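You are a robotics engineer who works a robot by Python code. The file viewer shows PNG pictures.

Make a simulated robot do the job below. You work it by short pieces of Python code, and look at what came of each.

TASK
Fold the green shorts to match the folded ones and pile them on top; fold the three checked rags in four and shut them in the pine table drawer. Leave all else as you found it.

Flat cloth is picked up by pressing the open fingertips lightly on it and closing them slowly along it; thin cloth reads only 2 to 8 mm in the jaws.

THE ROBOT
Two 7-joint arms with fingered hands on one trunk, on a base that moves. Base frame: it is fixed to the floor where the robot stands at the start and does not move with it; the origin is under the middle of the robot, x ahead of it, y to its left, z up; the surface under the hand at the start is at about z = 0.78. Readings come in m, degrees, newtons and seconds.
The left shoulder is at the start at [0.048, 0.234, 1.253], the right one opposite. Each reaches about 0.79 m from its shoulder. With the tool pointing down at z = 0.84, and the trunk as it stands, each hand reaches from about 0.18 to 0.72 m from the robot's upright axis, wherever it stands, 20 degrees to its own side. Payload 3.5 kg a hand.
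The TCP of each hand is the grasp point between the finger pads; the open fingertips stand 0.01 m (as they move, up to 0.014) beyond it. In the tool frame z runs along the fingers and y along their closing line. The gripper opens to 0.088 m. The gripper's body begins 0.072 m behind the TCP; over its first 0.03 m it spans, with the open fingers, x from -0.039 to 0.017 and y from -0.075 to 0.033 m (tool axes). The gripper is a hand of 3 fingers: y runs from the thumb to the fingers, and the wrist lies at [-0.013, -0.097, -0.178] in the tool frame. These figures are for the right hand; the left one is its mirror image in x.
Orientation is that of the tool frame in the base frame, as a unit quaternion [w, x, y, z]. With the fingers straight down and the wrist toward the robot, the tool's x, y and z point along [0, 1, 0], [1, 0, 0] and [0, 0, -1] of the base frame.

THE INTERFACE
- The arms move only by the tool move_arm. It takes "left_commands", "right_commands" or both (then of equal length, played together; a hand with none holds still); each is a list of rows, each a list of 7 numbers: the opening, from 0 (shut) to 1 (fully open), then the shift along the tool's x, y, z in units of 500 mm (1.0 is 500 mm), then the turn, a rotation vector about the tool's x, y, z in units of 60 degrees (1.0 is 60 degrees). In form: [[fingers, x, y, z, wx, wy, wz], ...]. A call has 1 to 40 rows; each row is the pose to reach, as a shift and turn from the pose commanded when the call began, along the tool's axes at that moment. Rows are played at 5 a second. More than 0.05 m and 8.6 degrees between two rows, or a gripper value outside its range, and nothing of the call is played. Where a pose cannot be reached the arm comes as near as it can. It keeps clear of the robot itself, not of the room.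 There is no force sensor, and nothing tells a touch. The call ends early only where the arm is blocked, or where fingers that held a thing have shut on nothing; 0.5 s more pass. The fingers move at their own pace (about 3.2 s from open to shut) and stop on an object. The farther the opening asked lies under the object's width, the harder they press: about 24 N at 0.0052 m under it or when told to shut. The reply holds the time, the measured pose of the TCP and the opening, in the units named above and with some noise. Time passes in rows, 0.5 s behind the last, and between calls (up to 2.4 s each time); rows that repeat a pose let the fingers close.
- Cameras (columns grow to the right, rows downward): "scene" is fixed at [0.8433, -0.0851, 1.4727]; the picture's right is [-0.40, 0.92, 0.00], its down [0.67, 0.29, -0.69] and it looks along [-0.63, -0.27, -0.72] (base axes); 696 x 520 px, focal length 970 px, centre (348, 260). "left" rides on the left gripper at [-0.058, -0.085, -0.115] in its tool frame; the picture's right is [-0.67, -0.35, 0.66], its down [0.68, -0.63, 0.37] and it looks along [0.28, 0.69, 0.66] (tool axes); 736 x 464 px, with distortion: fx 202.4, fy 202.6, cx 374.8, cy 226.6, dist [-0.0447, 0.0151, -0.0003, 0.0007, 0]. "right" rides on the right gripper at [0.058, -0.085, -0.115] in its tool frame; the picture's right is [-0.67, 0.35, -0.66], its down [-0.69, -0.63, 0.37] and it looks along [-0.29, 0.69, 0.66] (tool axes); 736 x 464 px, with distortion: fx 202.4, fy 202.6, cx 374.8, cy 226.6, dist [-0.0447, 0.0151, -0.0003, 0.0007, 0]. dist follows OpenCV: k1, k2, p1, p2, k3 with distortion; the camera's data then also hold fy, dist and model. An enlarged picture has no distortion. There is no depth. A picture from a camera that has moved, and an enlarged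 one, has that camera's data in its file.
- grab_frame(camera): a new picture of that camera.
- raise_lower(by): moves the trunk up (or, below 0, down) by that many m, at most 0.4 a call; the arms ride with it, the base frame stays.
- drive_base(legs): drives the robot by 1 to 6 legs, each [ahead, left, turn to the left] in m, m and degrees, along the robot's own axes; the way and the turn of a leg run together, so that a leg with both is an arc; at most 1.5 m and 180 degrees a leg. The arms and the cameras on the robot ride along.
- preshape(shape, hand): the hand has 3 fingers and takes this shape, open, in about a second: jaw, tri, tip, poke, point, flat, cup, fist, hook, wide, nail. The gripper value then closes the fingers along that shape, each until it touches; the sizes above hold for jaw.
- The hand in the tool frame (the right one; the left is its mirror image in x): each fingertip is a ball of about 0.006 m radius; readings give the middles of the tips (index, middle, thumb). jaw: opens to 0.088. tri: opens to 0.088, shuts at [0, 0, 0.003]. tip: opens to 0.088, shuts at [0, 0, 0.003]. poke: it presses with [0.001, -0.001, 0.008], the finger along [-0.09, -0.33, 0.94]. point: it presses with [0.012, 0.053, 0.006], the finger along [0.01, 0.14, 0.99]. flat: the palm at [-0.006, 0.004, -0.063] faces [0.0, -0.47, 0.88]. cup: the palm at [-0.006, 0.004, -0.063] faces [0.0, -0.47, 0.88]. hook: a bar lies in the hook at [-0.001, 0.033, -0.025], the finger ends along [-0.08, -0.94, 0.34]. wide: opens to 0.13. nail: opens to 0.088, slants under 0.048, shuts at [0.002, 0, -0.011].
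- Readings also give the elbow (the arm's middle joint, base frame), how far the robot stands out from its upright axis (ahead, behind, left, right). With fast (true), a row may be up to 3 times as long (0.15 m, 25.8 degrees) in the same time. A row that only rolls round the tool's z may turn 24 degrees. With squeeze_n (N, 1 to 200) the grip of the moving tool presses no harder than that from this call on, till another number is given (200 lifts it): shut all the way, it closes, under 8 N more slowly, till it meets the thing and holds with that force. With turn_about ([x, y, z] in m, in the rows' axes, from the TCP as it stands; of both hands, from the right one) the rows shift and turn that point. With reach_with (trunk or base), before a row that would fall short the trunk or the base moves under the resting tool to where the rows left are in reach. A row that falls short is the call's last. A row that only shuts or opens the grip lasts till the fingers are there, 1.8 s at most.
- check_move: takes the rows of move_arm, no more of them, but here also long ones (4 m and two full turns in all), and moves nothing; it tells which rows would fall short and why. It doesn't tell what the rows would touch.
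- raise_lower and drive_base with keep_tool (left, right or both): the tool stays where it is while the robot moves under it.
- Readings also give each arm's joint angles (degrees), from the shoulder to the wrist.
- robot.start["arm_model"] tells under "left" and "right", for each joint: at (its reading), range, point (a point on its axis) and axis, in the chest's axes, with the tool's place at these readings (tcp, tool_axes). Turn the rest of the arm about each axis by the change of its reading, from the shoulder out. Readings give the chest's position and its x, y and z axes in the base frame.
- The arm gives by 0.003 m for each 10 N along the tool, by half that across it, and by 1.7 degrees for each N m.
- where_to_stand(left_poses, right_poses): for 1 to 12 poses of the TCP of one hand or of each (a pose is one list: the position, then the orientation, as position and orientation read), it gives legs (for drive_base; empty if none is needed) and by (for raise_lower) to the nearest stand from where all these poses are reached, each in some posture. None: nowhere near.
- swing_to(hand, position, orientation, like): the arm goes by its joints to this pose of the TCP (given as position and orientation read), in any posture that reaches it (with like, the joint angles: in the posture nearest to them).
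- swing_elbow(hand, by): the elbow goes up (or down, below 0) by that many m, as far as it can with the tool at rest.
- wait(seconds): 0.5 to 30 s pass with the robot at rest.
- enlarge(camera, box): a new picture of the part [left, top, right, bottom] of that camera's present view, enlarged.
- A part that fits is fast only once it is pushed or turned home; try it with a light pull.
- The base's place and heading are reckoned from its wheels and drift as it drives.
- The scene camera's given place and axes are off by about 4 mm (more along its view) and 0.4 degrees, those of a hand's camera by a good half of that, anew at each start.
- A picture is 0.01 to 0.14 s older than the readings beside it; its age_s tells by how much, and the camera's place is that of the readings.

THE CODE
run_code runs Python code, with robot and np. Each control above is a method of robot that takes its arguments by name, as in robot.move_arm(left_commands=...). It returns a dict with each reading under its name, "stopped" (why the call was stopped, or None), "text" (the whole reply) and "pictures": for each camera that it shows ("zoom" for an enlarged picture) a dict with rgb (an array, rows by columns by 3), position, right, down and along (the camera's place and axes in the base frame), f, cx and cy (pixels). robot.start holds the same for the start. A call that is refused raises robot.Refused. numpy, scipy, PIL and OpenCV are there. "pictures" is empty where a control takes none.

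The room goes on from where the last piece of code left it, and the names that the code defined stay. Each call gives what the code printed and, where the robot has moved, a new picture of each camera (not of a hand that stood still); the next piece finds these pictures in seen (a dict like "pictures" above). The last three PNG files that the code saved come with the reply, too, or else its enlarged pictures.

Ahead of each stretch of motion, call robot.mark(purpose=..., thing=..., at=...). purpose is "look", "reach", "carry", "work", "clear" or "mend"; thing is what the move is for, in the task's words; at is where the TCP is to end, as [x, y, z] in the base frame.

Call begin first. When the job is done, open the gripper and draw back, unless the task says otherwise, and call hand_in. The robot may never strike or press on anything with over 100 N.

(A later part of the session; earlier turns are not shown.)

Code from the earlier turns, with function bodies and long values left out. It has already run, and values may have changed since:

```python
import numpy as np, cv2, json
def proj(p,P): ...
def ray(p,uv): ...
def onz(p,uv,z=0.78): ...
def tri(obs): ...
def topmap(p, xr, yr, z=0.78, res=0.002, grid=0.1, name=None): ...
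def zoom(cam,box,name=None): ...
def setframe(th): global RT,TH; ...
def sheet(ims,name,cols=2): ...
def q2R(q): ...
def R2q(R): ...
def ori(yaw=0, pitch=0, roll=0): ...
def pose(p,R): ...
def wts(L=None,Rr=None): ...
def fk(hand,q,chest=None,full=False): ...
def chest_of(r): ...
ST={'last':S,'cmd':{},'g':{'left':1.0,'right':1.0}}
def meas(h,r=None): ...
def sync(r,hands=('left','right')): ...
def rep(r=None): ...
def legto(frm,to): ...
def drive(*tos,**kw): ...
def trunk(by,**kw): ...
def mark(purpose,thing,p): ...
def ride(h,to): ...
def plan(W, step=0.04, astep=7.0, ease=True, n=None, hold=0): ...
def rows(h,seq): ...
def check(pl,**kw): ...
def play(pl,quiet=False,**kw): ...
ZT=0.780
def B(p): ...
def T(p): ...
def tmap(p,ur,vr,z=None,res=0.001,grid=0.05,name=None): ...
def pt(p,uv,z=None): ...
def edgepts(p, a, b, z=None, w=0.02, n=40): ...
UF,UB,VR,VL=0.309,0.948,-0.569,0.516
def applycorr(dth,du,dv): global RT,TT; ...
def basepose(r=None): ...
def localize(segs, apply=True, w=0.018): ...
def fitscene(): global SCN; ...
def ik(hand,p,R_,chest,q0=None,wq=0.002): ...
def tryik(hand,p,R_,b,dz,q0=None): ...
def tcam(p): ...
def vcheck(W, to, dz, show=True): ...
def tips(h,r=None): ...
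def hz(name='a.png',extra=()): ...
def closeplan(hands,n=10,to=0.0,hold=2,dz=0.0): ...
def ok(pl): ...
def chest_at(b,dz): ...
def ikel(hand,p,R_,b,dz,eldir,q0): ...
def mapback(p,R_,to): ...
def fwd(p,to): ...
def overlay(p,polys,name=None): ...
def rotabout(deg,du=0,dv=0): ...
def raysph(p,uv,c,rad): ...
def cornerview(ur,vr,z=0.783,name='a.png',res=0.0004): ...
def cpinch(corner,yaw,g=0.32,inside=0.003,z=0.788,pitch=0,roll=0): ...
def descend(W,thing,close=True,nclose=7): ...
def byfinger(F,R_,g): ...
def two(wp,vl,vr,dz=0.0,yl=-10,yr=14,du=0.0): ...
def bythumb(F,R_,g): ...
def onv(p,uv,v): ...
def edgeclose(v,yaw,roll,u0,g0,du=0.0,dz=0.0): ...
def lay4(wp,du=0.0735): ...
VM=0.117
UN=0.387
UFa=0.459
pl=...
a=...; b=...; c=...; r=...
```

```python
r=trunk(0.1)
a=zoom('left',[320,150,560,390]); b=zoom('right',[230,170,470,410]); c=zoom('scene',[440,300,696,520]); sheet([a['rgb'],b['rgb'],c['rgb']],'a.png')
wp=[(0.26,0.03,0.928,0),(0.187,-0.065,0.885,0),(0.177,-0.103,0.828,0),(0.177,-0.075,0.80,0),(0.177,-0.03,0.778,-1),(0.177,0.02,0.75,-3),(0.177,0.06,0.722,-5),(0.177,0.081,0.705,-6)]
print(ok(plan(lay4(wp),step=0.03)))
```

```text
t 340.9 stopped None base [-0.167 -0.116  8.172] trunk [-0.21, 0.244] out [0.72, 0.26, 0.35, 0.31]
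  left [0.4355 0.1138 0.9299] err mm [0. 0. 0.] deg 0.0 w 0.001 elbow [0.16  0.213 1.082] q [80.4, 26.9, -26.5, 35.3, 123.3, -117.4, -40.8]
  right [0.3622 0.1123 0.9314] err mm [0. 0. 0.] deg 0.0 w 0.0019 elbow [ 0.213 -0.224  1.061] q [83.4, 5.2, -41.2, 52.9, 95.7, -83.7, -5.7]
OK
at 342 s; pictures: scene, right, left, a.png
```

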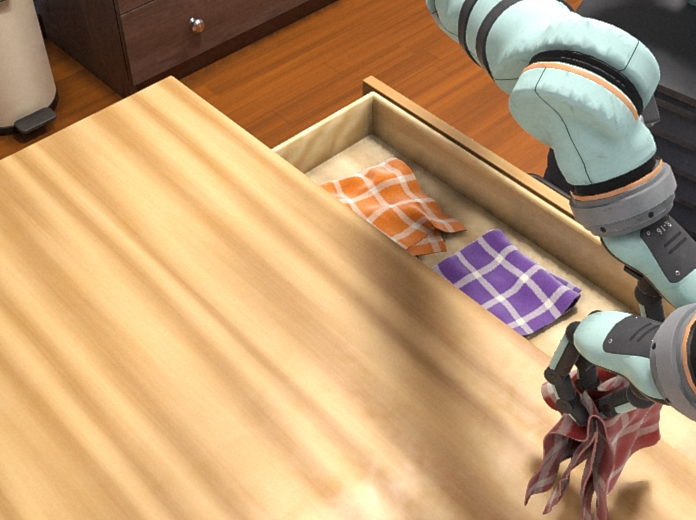

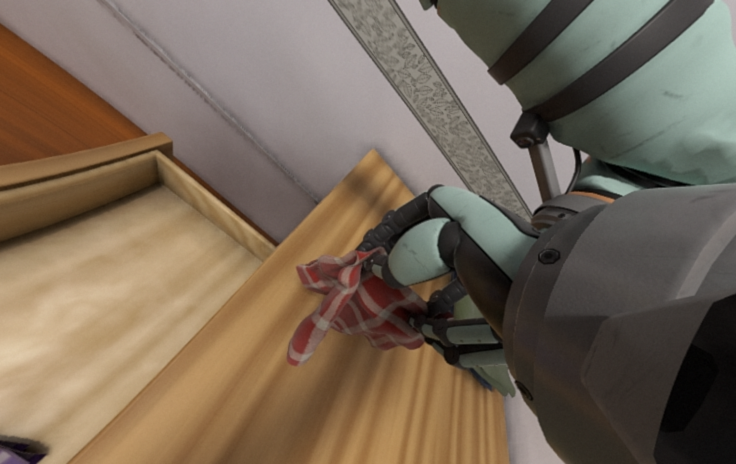

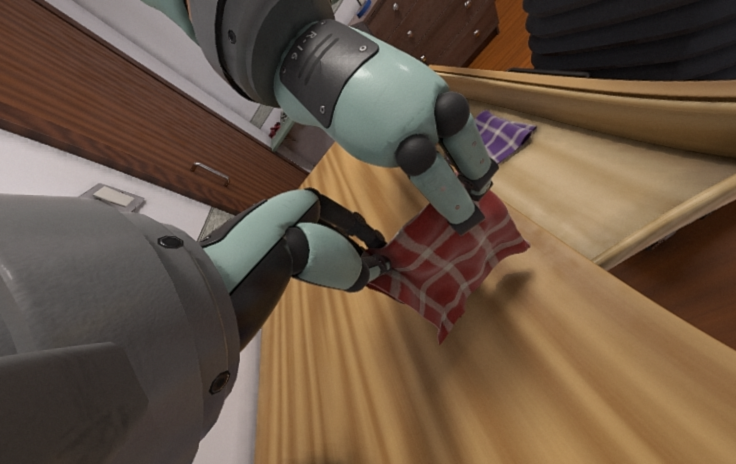

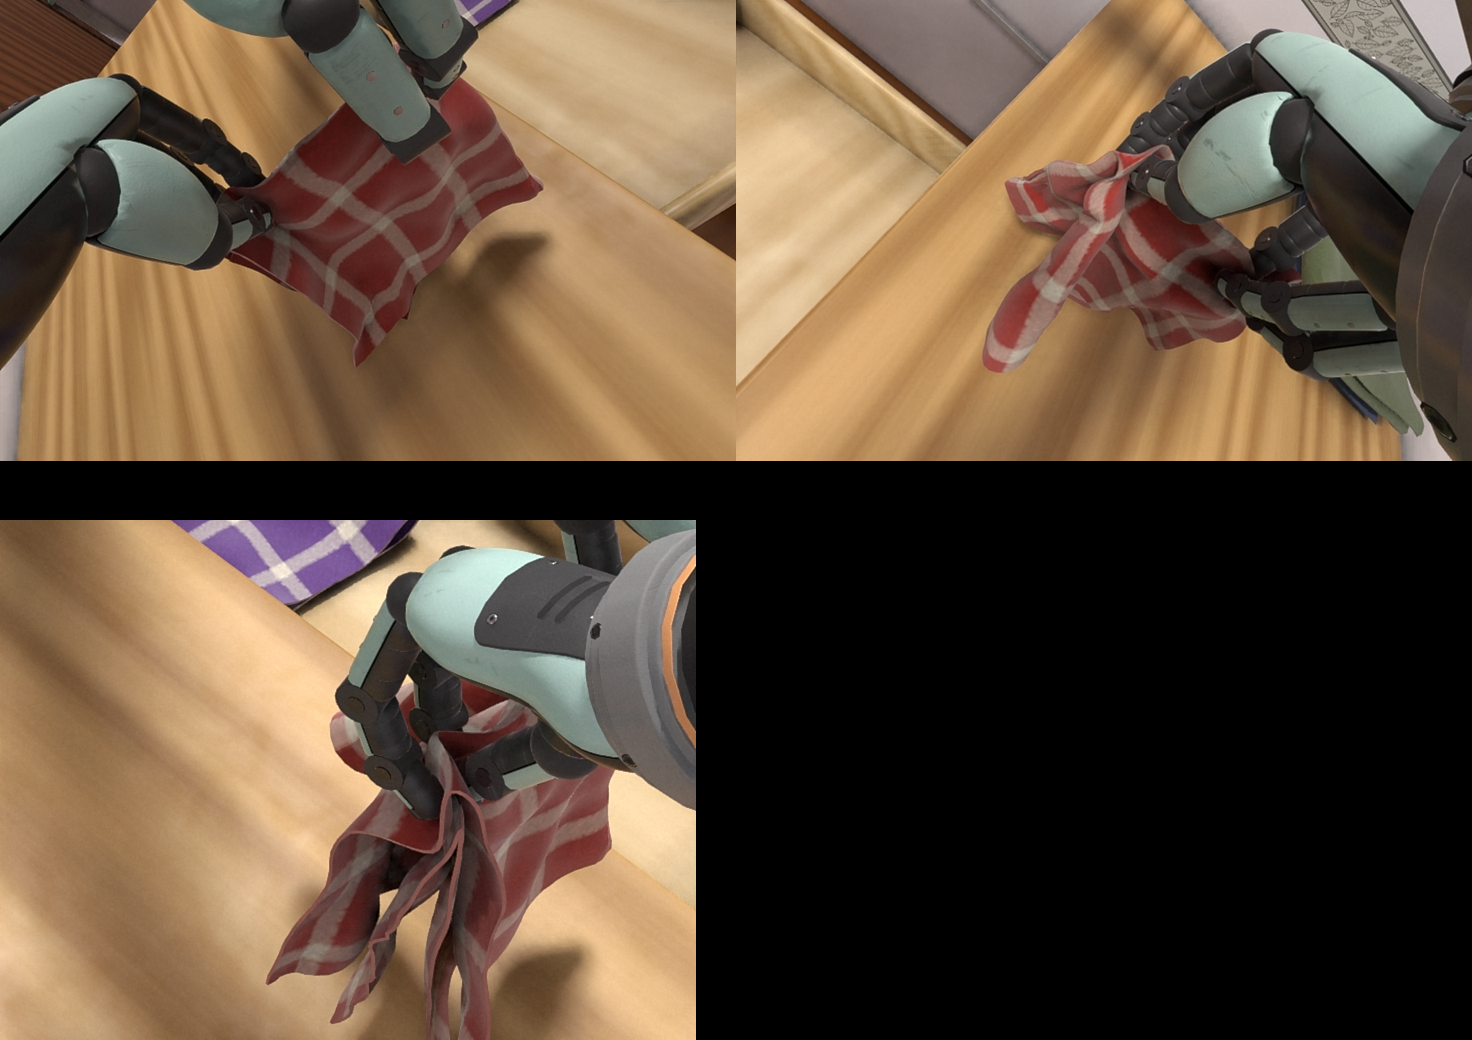

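```python
pl=plan(lay4(wp[:6]),step=[0.035,0.035,0.028,0.02,0.02,0.02])
if check(pl):
    mark('carry','red checked rag',wp[-1][:3]); r=play(pl)
    a=zoom('left',[320,100,620,400]); b=zoom('right',[130,180,470,464]); c=zoom('scene',[420,200,696,460]); sheet([a['rgb'],b['rgb'],c['rgb']],'a.png')
```

```text
19 rows: every row is in reach
t 347.2 stopped None base [-0.167 -0.116  8.172] trunk [-0.21, 0.244] out [0.52, 0.26, 0.43, 0.33]
  left [0.2495 0.0184 0.7509] err mm [-1.  -1.6  0.9] deg 0.4 w 0.001 elbow [0.009 0.263 0.899] q [36.2, 29.0, -32.3, 94.1, 99.9, -92.5, -30.2]
  right [0.1759 0.0192 0.7517] err mm [-1.1 -0.8  1.7] deg 0.4 w 0.0019 elbow [ 0.131 -0.35   0.897] q [45.0, 16.9, -57.3, 101.5, 66.9, -80.4, 15.0]
   ["left joints allow a turn about the tool's z of: [150.0, -80.0]", "right joints allow a turn about the tool's z of: [70.0, -70.0]"]
at 347 s; pictures: scene, right, left, a.png
```

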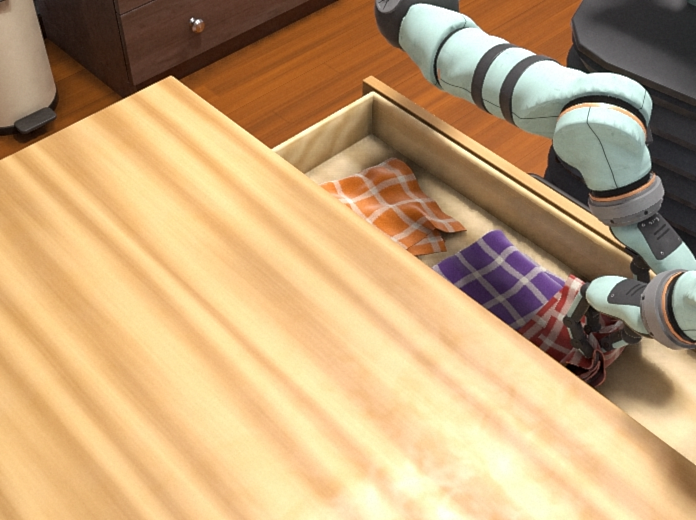

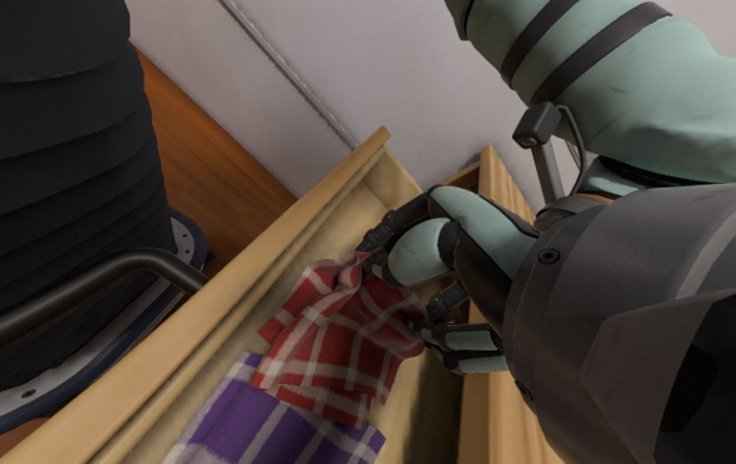

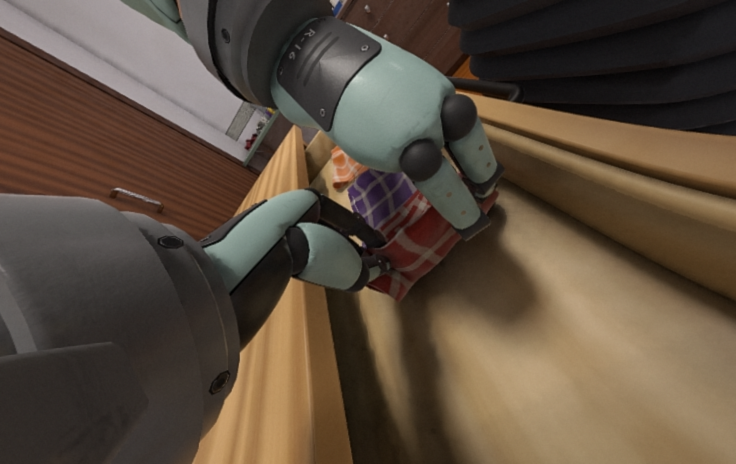

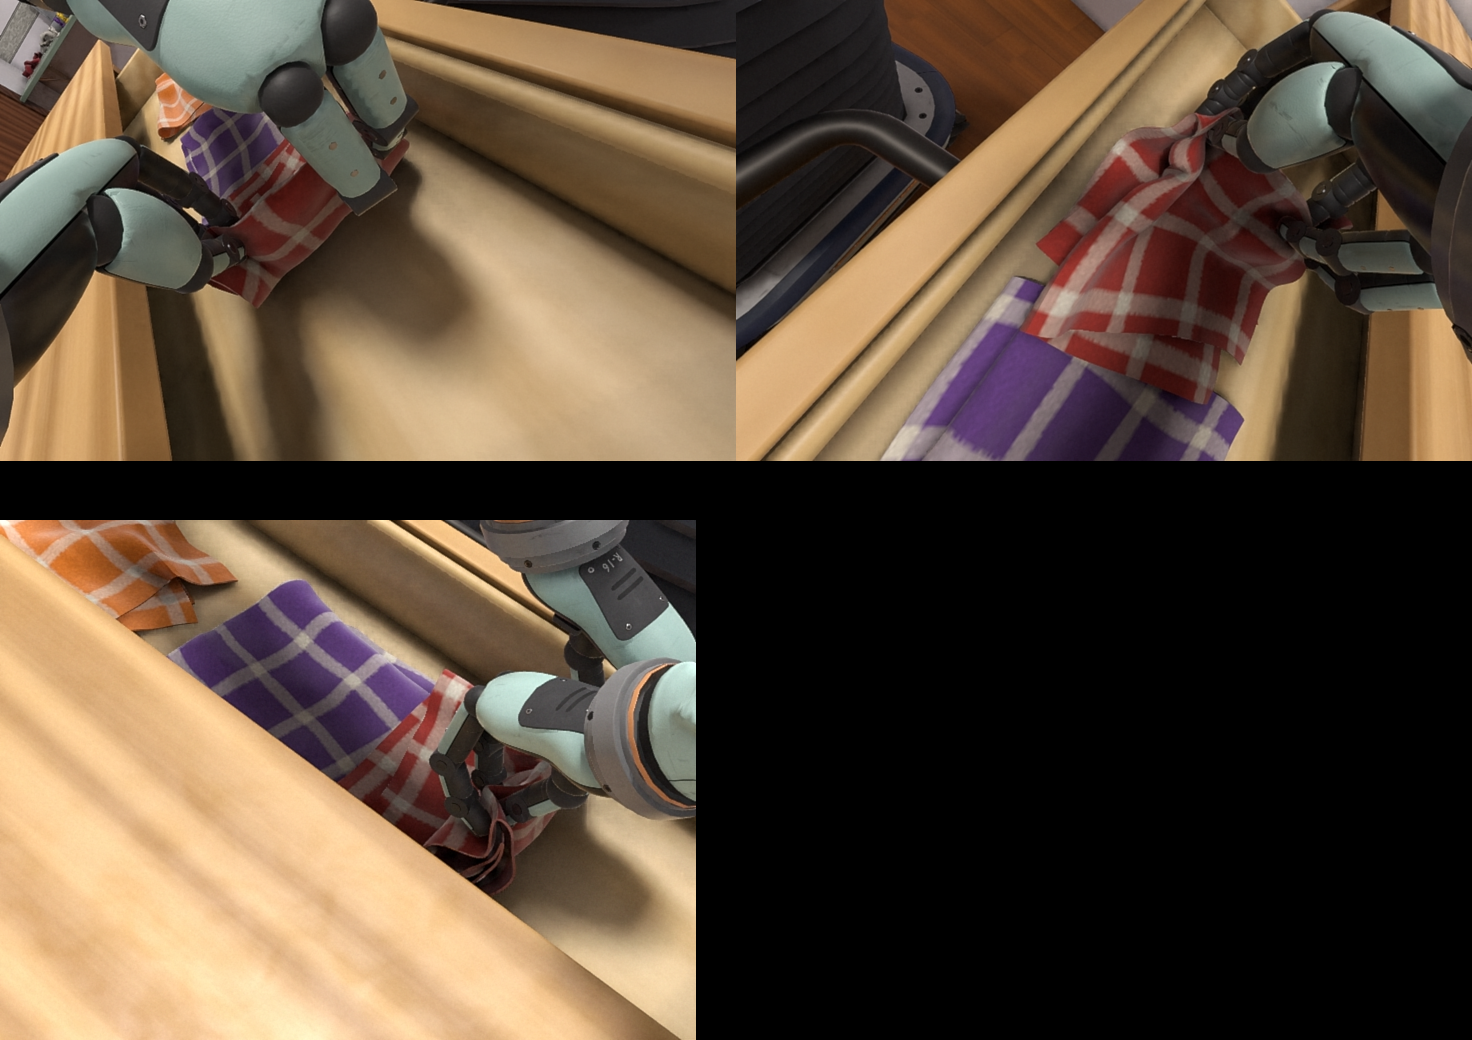

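```python
pl=plan(lay4([(0.179,0.06,0.722,-5),(0.179,0.083,0.7045,-6)]),step=0.016)
if check(pl):
    r=play(pl)
    a=zoom('left',[320,100,620,400]); b=zoom('right',[130,150,500,464]); c=zoom('scene',[440,220,696,480]); sheet([a['rgb'],b['rgb'],c['rgb']],'a.png')
```

```text
7 rows: every row is in reach
t 349.1 stopped None base [-0.167 -0.116  8.172] trunk [-0.21, 0.244] out [0.53, 0.26, 0.45, 0.3]
  left [0.2517 0.0811 0.7068] err mm [-0.8 -1.9  2.3] deg 0.6 w 0.001 elbow [-0.014  0.278  0.895] q [31.8, 31.4, -27.0, 84.0, 105.8, -91.2, -47.3]
  right [0.1783 0.0824 0.7063] err mm [-0.7 -0.6  1.8] deg 0.3 w 0.0019 elbow [ 0.121 -0.277  0.899] q [48.4, 3.5, -59.9, 80.1, 61.5, -74.3, 9.3]
   ["left joints allow a turn about the tool's z of: [140.0, -80.0]", "right joints allow a turn about the tool's z of: [50.0, -60.0]"]
at 349 s; pictures: scene, right, left, a.png
```

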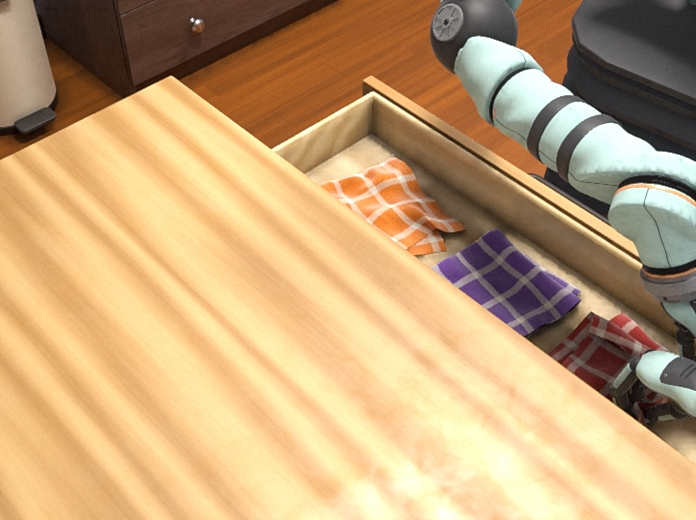

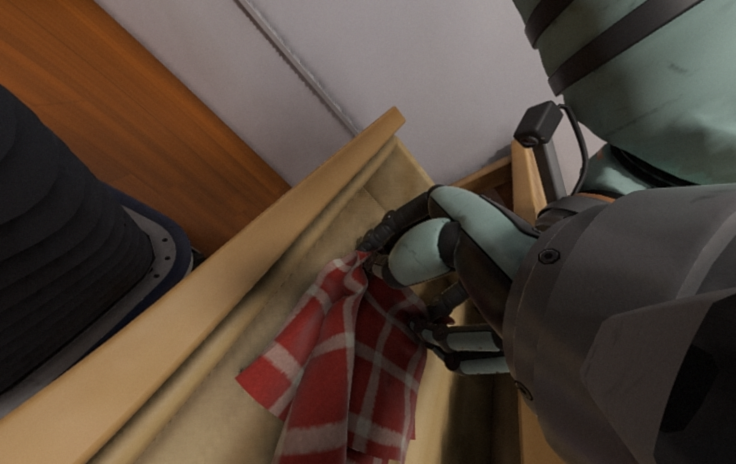

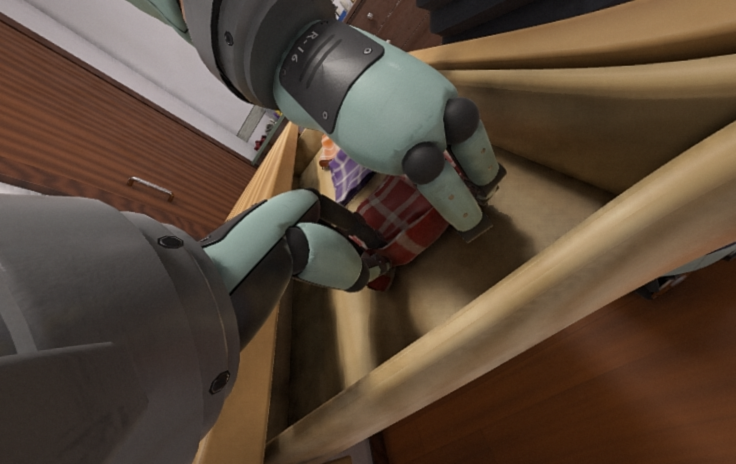

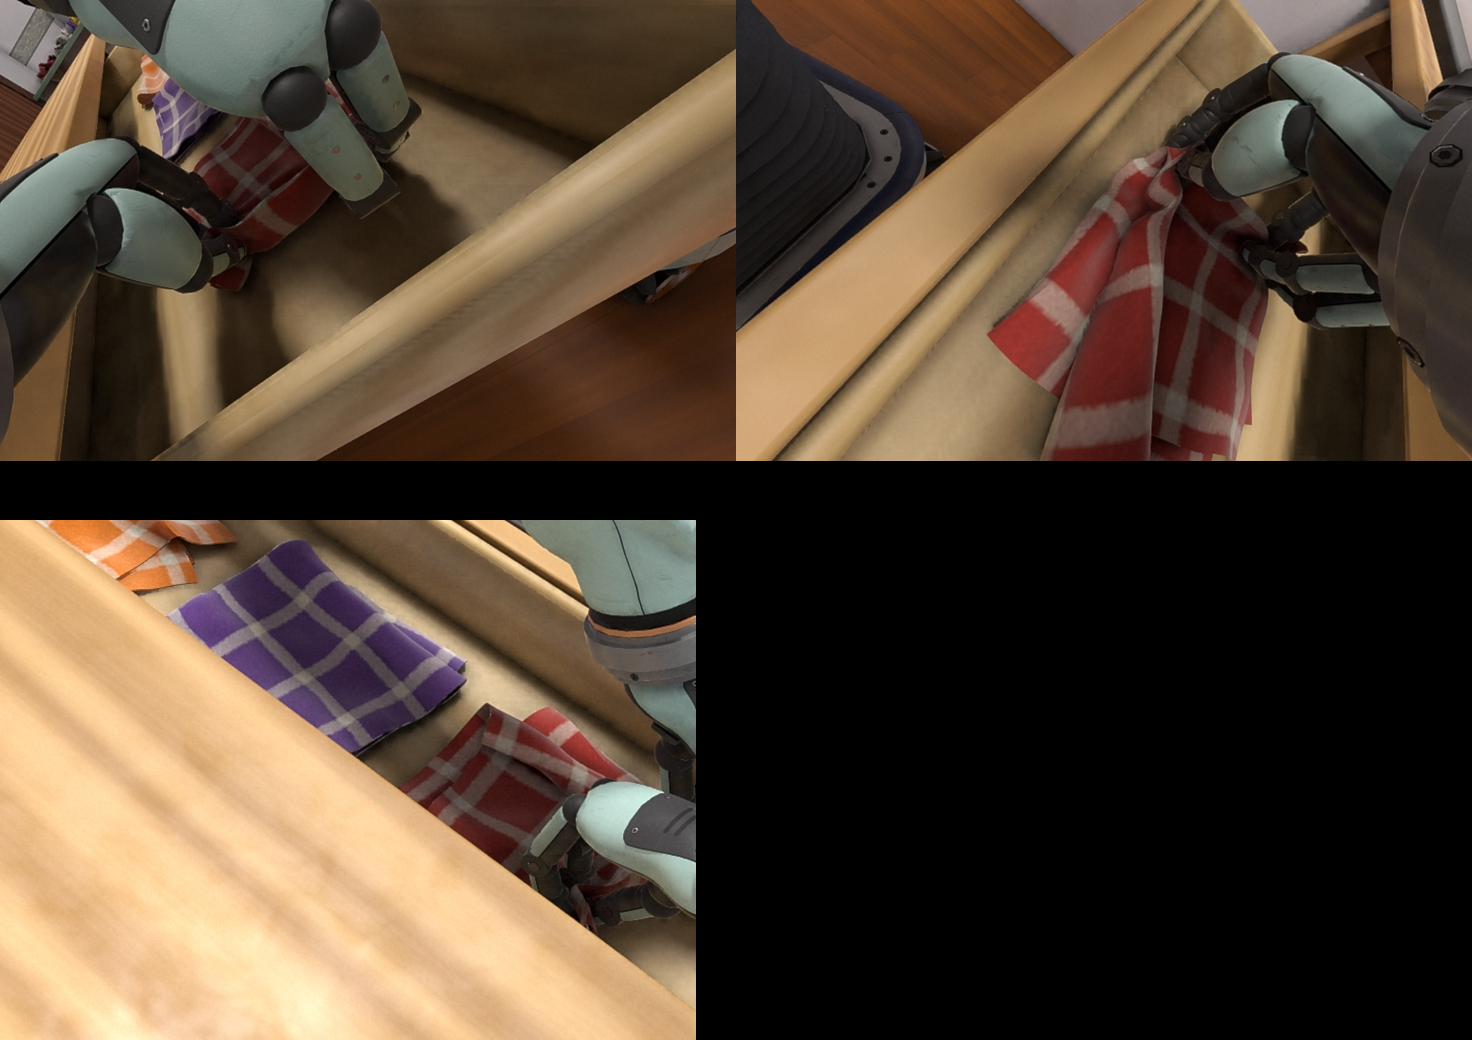

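```python
WR=[((0.179,0.085,0.709),ori(90,-5),0.27),((0.179,0.089,0.722),ori(90,-3),0.38),((0.182,0.08,0.785),ori(90,0),0.42),((0.20,0.03,0.835),ori(80,0),0.5)]
WL=[((0.2525,0.085,0.709),ori(-90,5),0.27),((0.2525,0.089,0.722),ori(-90,3),0.38),((0.256,0.09,0.785),ori(-90,0),0.42),((0.29,0.18,0.87),ori(-72,0),0.5)]
pl=plan({'left':WL,'right':WR},step=[0.005,0.008,0.025,0.035],astep=8)
if check(pl):
    mark('clear','red checked rag',WR[-1][0]); r=play(pl)
    a=zoom('left',[400,60,700,360]); b=zoom('right',[180,160,470,440]); c=zoom('scene',[500,270,696,470])
    ur,vr=(0.12,0.34),(-0.08,0.18)
    sheet([a['rgb'],b['rgb'],c['rgb'],tmap(a,ur,vr,z=0.695,res=0.0004,grid=0.02),tmap(b,ur,vr,z=0.695,res=0.0004,grid=0.02)],'a.png')
```

```text
12 rows: every row is in reach
t 352.7 stopped None base [-0.167 -0.116  8.172] trunk [-0.21, 0.244] out [0.54, 0.26, 0.53, 0.34]
  left [0.2891 0.1787 0.8719] err mm [-0.9 -1.3  1.9] deg 0.6 w 0.0434 elbow [0.001 0.359 0.985] q [40.9, 52.1, -20.5, 97.2, 117.2, -96.5, -17.8]
  right [0.1988 0.0282 0.8366] err mm [-1.2 -1.8  1.6] deg 0.5 w 0.0425 elbow [ 0.166 -0.345  0.932] q [53.4, 19.0, -53.6, 109.1, 70.7, -88.1, 34.5]
   ["left joints allow a turn about the tool's z of: [220.0, -120.0]", "right joints allow a turn about the tool's z of: [70.0, -260.0]"]
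at 353 s; pictures: scene, right, left, a.png
```

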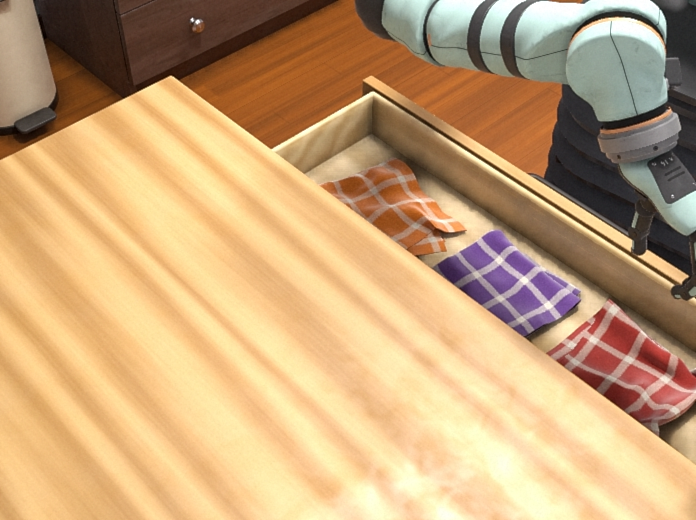

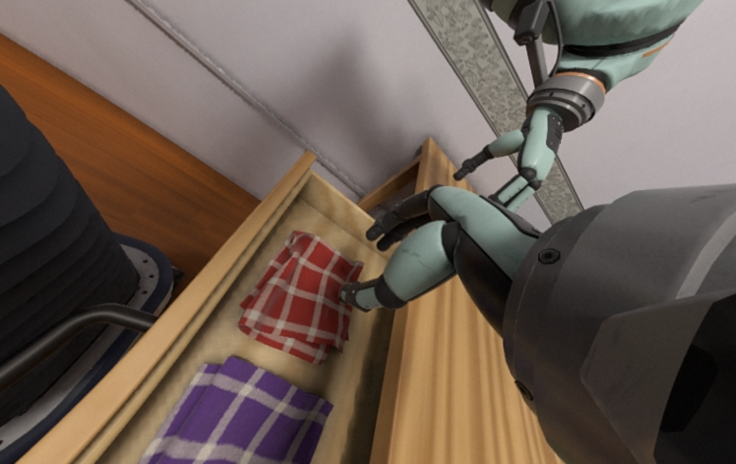

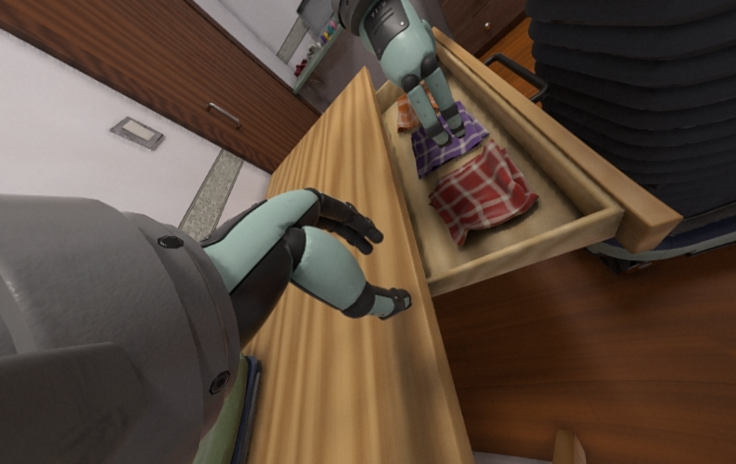

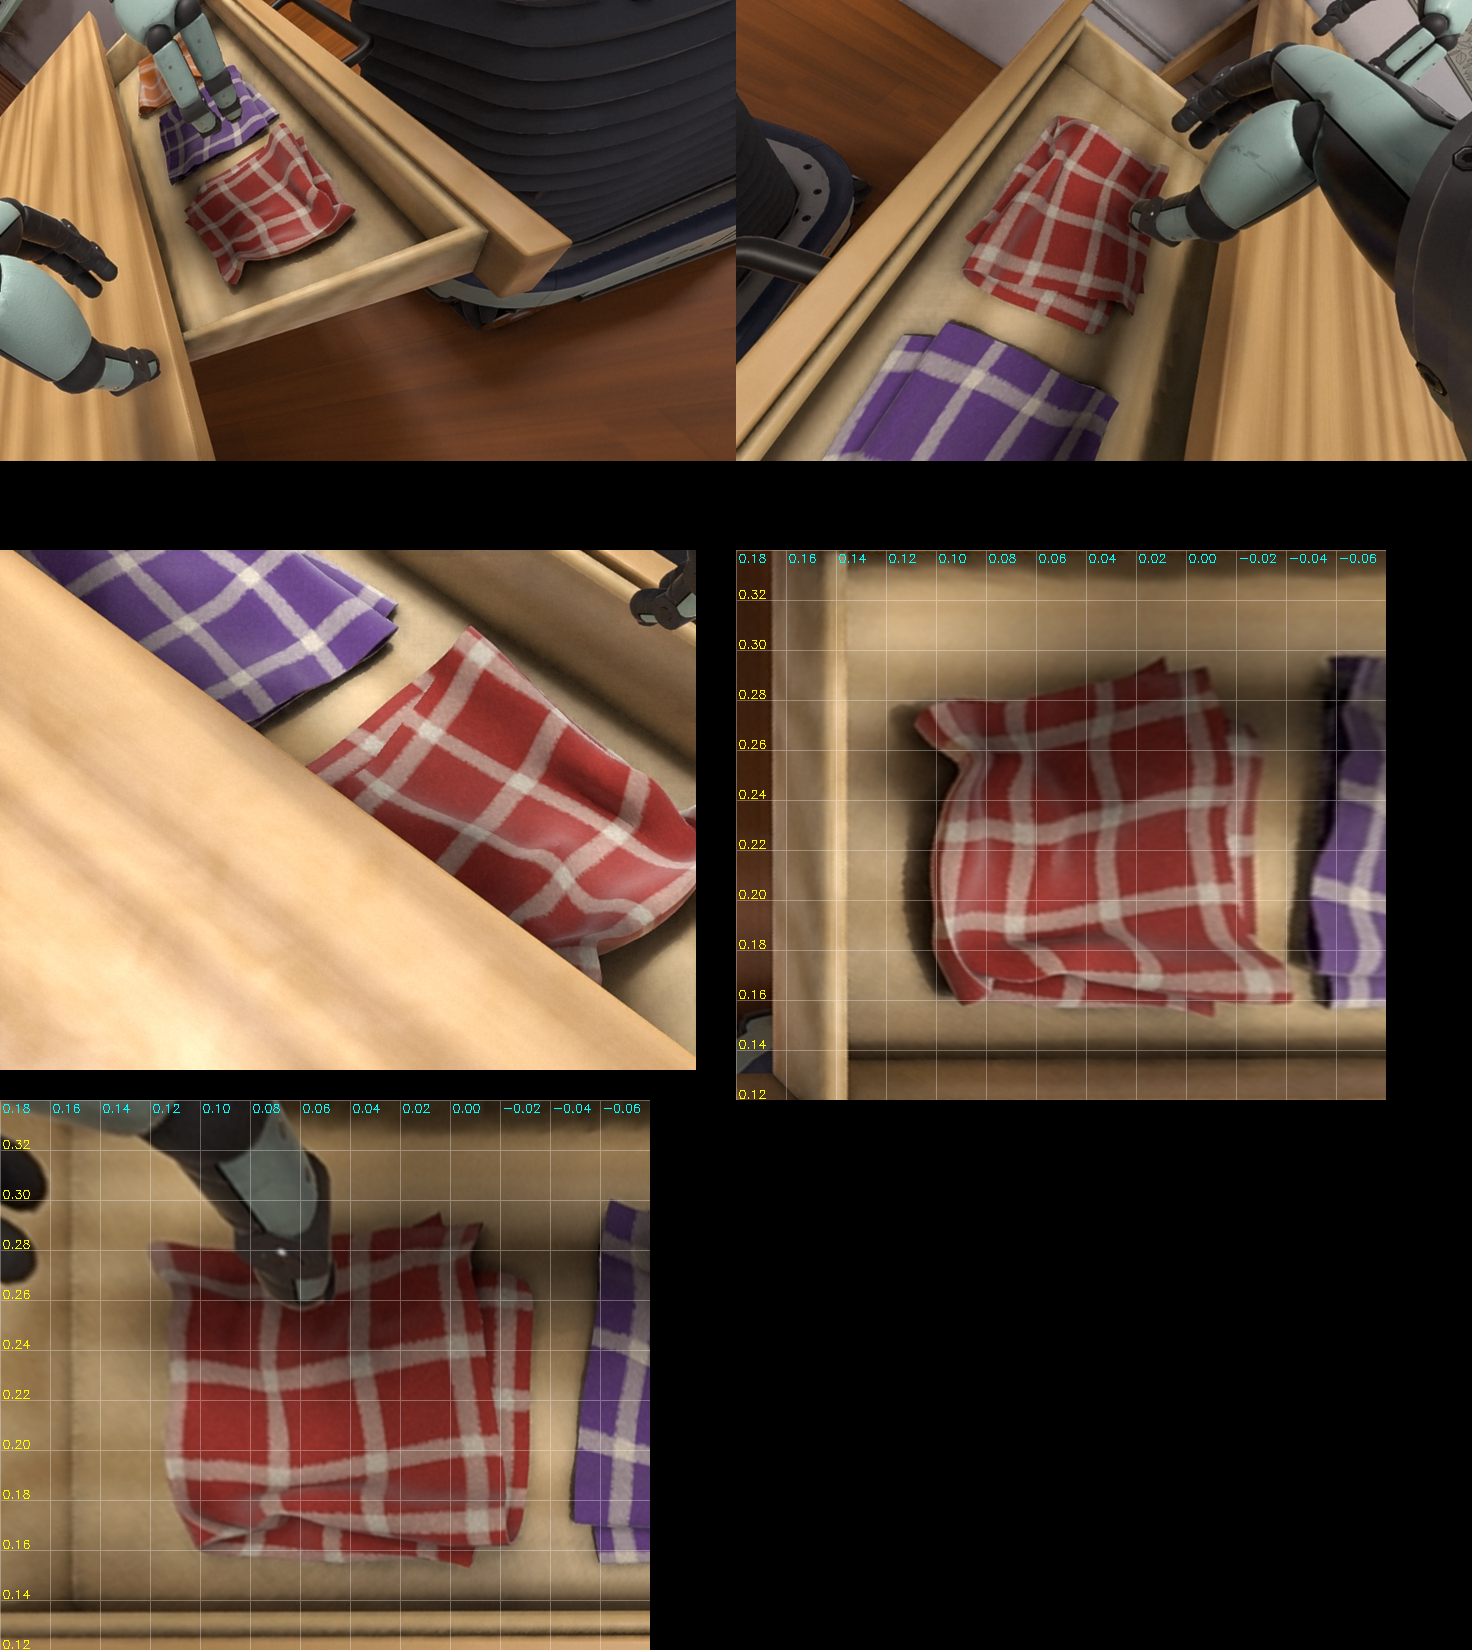

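```python
A_,B_,C_=tcam(a),tcam(b),tcam(c)
print('red near corner',tri([(A_,(283,123)),(C_,(471,627-550))]))
print('red ridge near end',tri([(A_,(352,207)),(B_,(1058-736,117))]))
print('red ridge far end',tri([(A_,(234,283)),(B_,(1167-736,167))]))
b0=basepose(); to=(b0[0]-0.13*np.cos(np.radians(b0[2])),b0[1]-0.13*np.sin(np.radians(b0[2])),b0[2]); print(to)
Wc=[(ride('right',to),ST['cmd']['right'][1],0.5),((0.085,-0.12,0.825),ori(62,20),0.3),((0.07,-0.25,0.78),ori(42,48),0.1),((0.072,-0.28,0.705),ori(30,68),0),((0.10,-0.28,0.695),ori(27,72),0),((0.21,-0.28,0.695),ori(20,72),0),((0.33,-0.28,0.695),ori(14,72),0),((0.24,-0.29,0.70),ori(18,68),0.3)]
print(Wc[0][0])
vcheck({'right':Wc[1:]},to,0.0)
qr=np.array(ST['last']['right_joint angles'])
for w in Wc[1:]: qr=ikel('right',np.array(w[0]),w[1],to,-0.1,[-0.3,-1,-0.2],qr)
```

```text
red near corner (array([ 0.16131466, -0.02578596,  0.71173812]), [0.0010489864711616275, 0.0010489864711616444])
red ridge near end (array([0.16026116, 0.09296374, 0.70681267]), [0.0003402126773758886, 0.0003402126773758871])
red ridge far end (array([0.27095066, 0.11195269, 0.70637508]), [0.002198292093041276, 0.0021982920930413066])
(np.float64(-0.29538139848870515), np.float64(-0.1349200548886876), np.float64(8.171644339695021))
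[0.07131993 0.01152192 0.835     ]
every row is in reach
right err 0.000 q [ 27.  44. -45. 132.  42. -58.  34.] sh [-0.19 -0.36  1.12] elbow [-0.06  -0.53   0.909] wrist [ 0.02 -0.26  0.96] ext 0.290
right err 0.000 q [ -8.  56. -40. 124.  71.  26. -55.] sh [-0.2  -0.37  1.12] elbow [-0.212 -0.609  0.946] wrist [-0.07 -0.39  0.83] ext 0.327
right err 0.000 q [ -2.  43. -53.  90.  30.  73. -44.] sh [-0.2  -0.37  1.12] elbow [-0.207 -0.556  0.89 ] wrist [-0.1  -0.39  0.68] ext 0.455
right err 0.000 q [  3.  38. -54.  81.  28.  80. -45.] sh [-0.2  -0.36  1.12] elbow [-0.187 -0.534  0.873] wrist [-0.07 -0.38  0.66] ext 0.483
right err 0.000 q [ 16.  33. -52.  69.  39.  76. -44.] sh [-0.19 -0.36  1.12] elbow [-0.123 -0.497  0.861] wrist [ 0.03 -0.36  0.66] ext 0.515
right err 0.000 q [ 34.  23. -51.  40.  43.  76. -34.] sh [-0.19 -0.36  1.12] elbow [-0.039 -0.42   0.869] wrist [ 0.14 -0.34  0.66] ext 0.571
right err 0.000 q [ 18.  35. -50.  72.  47.  68. -44.] sh [-0.19 -0.36  1.12] elbow [-0.11  -0.503  0.868] wrist [ 0.05 -0.36  0.68] ext 0.510
at 353 s; pictures: scene
```

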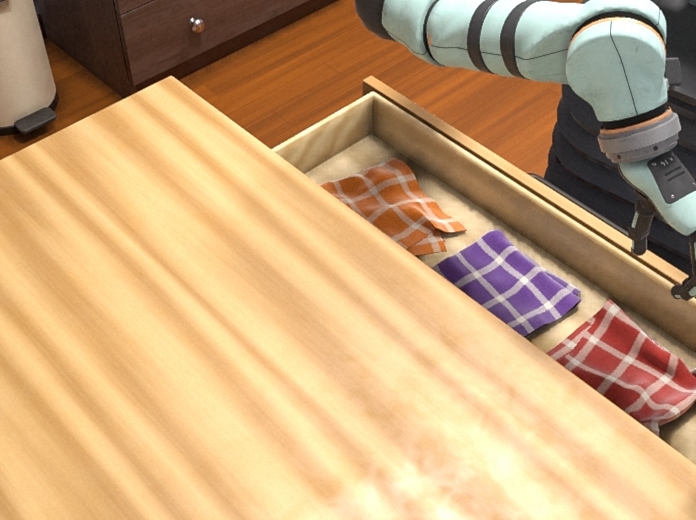

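```python
mark('reach','pine table drawer',(0.085,-0.28,0.697))
r=drive(to)
Wa=[((0.083,-0.12,0.83),ori(62,20),0.3),((0.068,-0.25,0.785),ori(42,48),0.1),((0.072,-0.28,0.715),ori(31,67),0),((0.083,-0.28,0.696),ori(28,72),0)]
pl=plan({'right':Wa},step=[0.04,0.04,0.03,0.02],astep=8)
if not r['stopped'] and check(pl):
    r=play(pl); print(tips('right'))
    b=zoom('right',[200,100,520,400]); c=zoom('scene',[330,0,630,240]); sheet([b['rgb'],c['rgb']],'a.png')
```

```text
t 353.8 stopped None base [-0.301 -0.136  8.872] trunk [-0.21, 0.244] out [0.54, 0.26, 0.52, 0.34]
  left [0.1547 0.1608 0.8741] err mm [0. 0. 0.] deg 0.0 w 0.0434 elbow [-0.129  0.34   0.985] q [41.2, 51.7, -20.7, 96.5, 117.1, -96.6, -18.2]
  right [0.0651 0.0106 0.8377] err mm [0. 0. 0.] deg 0.0 w 0.0425 elbow [ 0.038 -0.362  0.932] q [53.4, 18.9, -53.6, 108.4, 70.7, -87.6, 33.9]
14 rows: every row is in reach
t 357.1 stopped None base [-0.3   -0.136  8.872] trunk [-0.21, 0.244] out [0.54, 0.26, 0.52, 0.41]
  left [0.1586 0.1611 0.8721] err mm [ 3.9  0.3 -2. ] deg 0.2 w 0.0434 elbow [-0.13   0.341  0.985] q [41.1, 52.0, -20.6, 96.9, 117.2, -96.6, -17.9]
  right [ 0.0861 -0.2795  0.6938] err mm [ 3.1  0.5 -2.2] deg 0.4 w 0.0 elbow [-0.274 -0.477  0.855] q [-12.0, 21.9, -24.6, 80.4, -4.2, 65.9, -18.0]
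   ["right joints allow a turn about the tool's z of: [30.0, -260.0]"]
[[ 0.08806886 -0.27224003  0.69623139]
 [ 0.09362454 -0.28570411  0.69580378]
 [ 0.0863604  -0.27980279  0.69114259]]
at 357 s; pictures: scene, right, left, a.png
```

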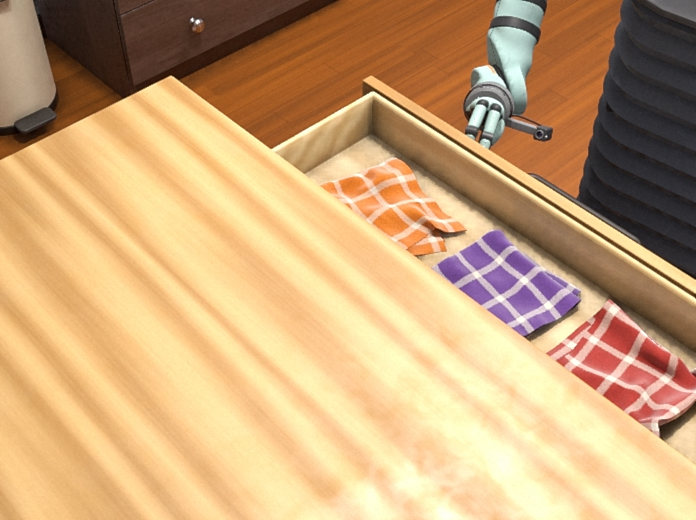

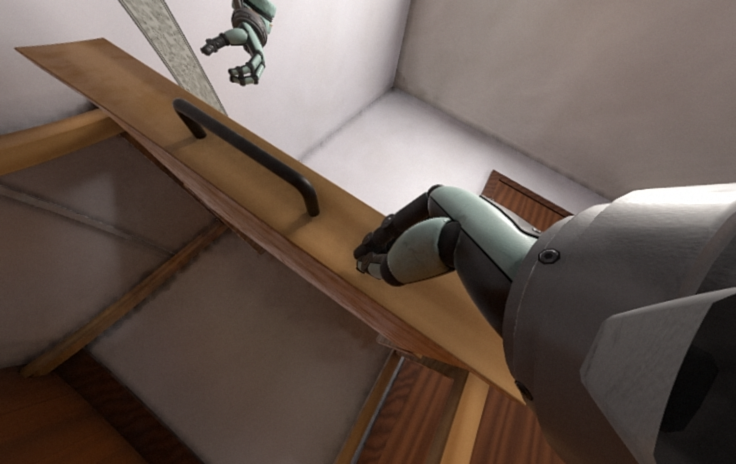

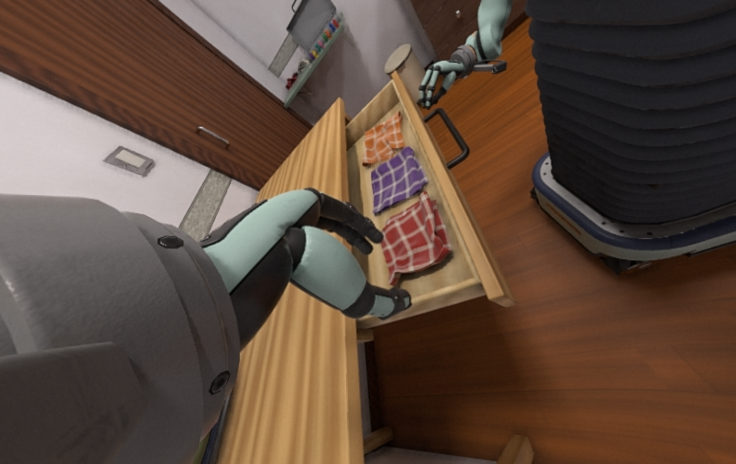

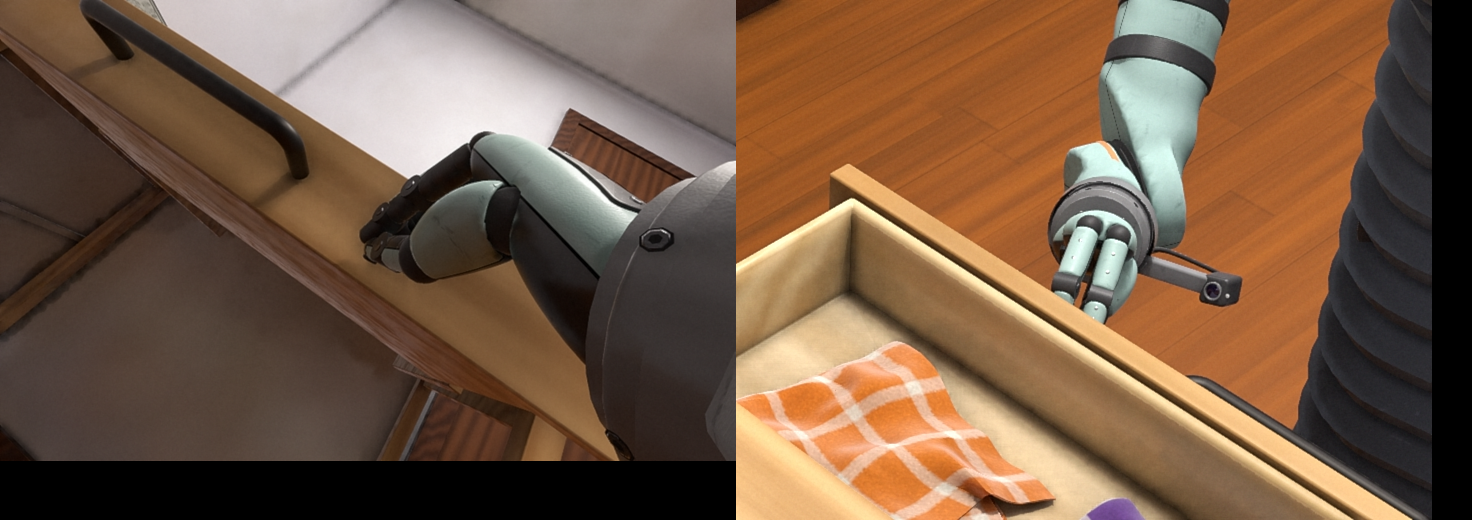

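```python
pr=robot.grab_frame(camera='right')['pictures']['right']
pan=[([(0.113,-0.437,0.755),(0.113,0.183,0.755),(0.113,0.183,0.673),(0.113,-0.437,0.673),(0.113,-0.437,0.755)],(0,255,0)),([(0.072,-0.2,0.714),(0.072,-0.05,0.714)],(255,0,0))]
im0=overlay(pr,pan)
Wp=[((0.108,-0.28,0.699),ori(26,72),0),((0.20,-0.28,0.699),ori(20,72),0),((0.285,-0.28,0.699),ori(15,72),0),((0.308,-0.28,0.699),ori(14,72),0)]
pl=plan({'right':Wp},step=[0.011,0.017,0.017,0.009])
if check(pl):
    mark('work','pine table drawer',(0.318,-0.28,0.699)); r=play(pl); print(tips('right'))
    pr=robot.grab_frame(camera='right')['pictures']['right']
    pan2=[([(0.327,-0.437,0.755),(0.327,0.183,0.755),(0.327,0.183,0.673),(0.327,-0.437,0.673),(0.327,-0.437,0.755)],(0,255,0)),([(0.288,-0.2,0.714),(0.288,-0.05,0.714)],(255,0,0)),([(UF,VR,ZT),(UF,VL,ZT)],(0,255,255))]
    c=zoom('left',[320,60,520,360]); sheet([im0,overlay(pr,pan2),c['rgb']],'a.png')
```

```text
17 rows: every row is in reach
t 361.0 stopped None base [-0.3   -0.136  8.872] trunk [-0.21, 0.244] out [0.59, 0.26, 0.52, 0.35]
  left [0.1583 0.1613 0.8719] err mm [ 3.6  0.5 -2.2] deg 0.2 w 0.0434 elbow [-0.129  0.34   0.985] q [41.1, 51.9, -20.6, 96.9, 117.1, -96.5, -17.9]
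  right [ 0.3083 -0.2791  0.6957] err mm [ 0.3  0.9 -3.3] deg 0.3 w 0.0 elbow [-0.096 -0.395  0.844] q [22.1, 11.9, -13.6, 45.2, 2.8, 62.6, -18.8]
   ["right joints allow a turn about the tool's z of: [60.0, -360.0]"]
[[ 0.31043656 -0.27197958  0.69667433]
 [ 0.31132728 -0.2873369   0.69543365]
 [ 0.30867659 -0.27842157  0.69039076]]
at 361 s; pictures: scene, right, a.png
```

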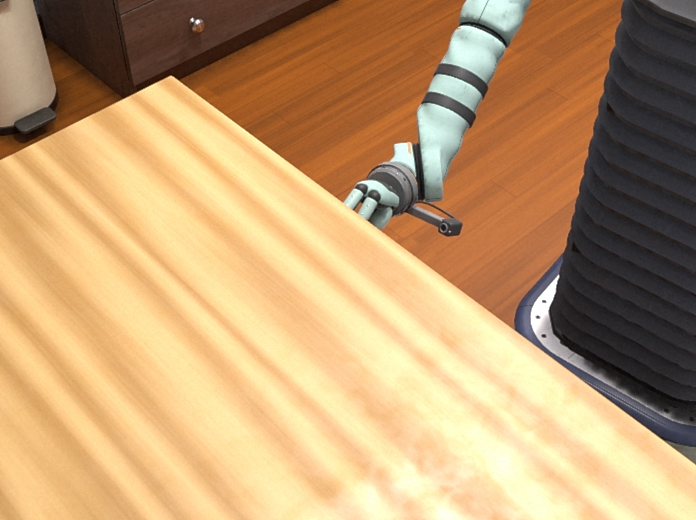

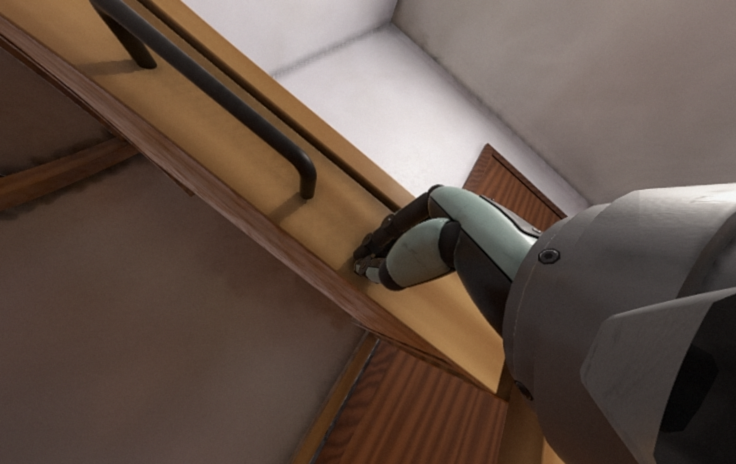

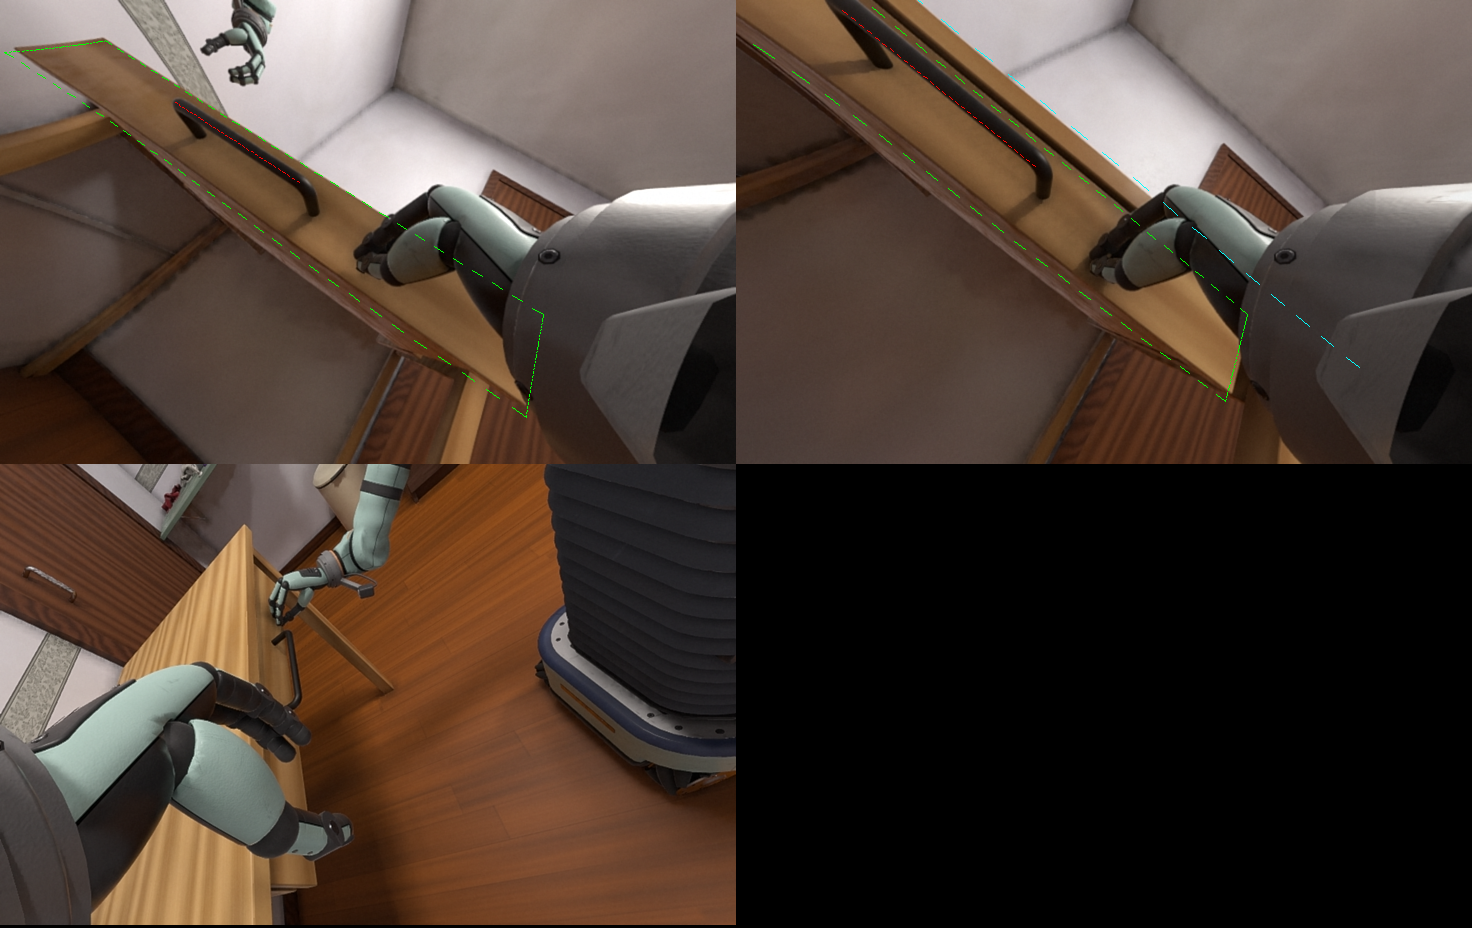

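```python
pl=plan({'right':[((0.322,-0.28,0.699),ori(14,72),0)]},n=4)
if check(pl):
    r=play(pl); print(tips('right'))
    c=zoom('left',[370,280,450,360]); b=zoom('right',[420,290,540,420]); b2=zoom('right',[0,0,330,230]); sheet([c['rgb'],b['rgb'],b2['rgb']],'a.png')
```

```text
4 rows: every row is in reach
t 362.2 stopped None base [-0.301 -0.136  8.872] trunk [-0.21, 0.244] out [0.6, 0.26, 0.52, 0.34]
  left [0.1569 0.1615 0.8726] err mm [ 2.2  0.7 -1.5] deg 0.2 w 0.0434 elbow [-0.129  0.34   0.985] q [41.2, 51.8, -20.6, 96.7, 117.1, -96.6, -18.0]
  right [ 0.318  -0.2787  0.6969] err mm [-4.   1.3 -2.1] deg 0.2 w 0.0005 elbow [-0.083 -0.389  0.848] q [24.8, 11.7, -13.4, 41.2, 2.7, 63.7, -18.5]
   ["right joints allow a turn about the tool's z of: [70.0, -360.0]"]
[[ 0.31881783 -0.27364676  0.69689182]
 [ 0.3200891  -0.28672376  0.69580289]
 [ 0.31690219 -0.27956858  0.69100945]]
at 362 s; pictures: scene, right, a.png
```

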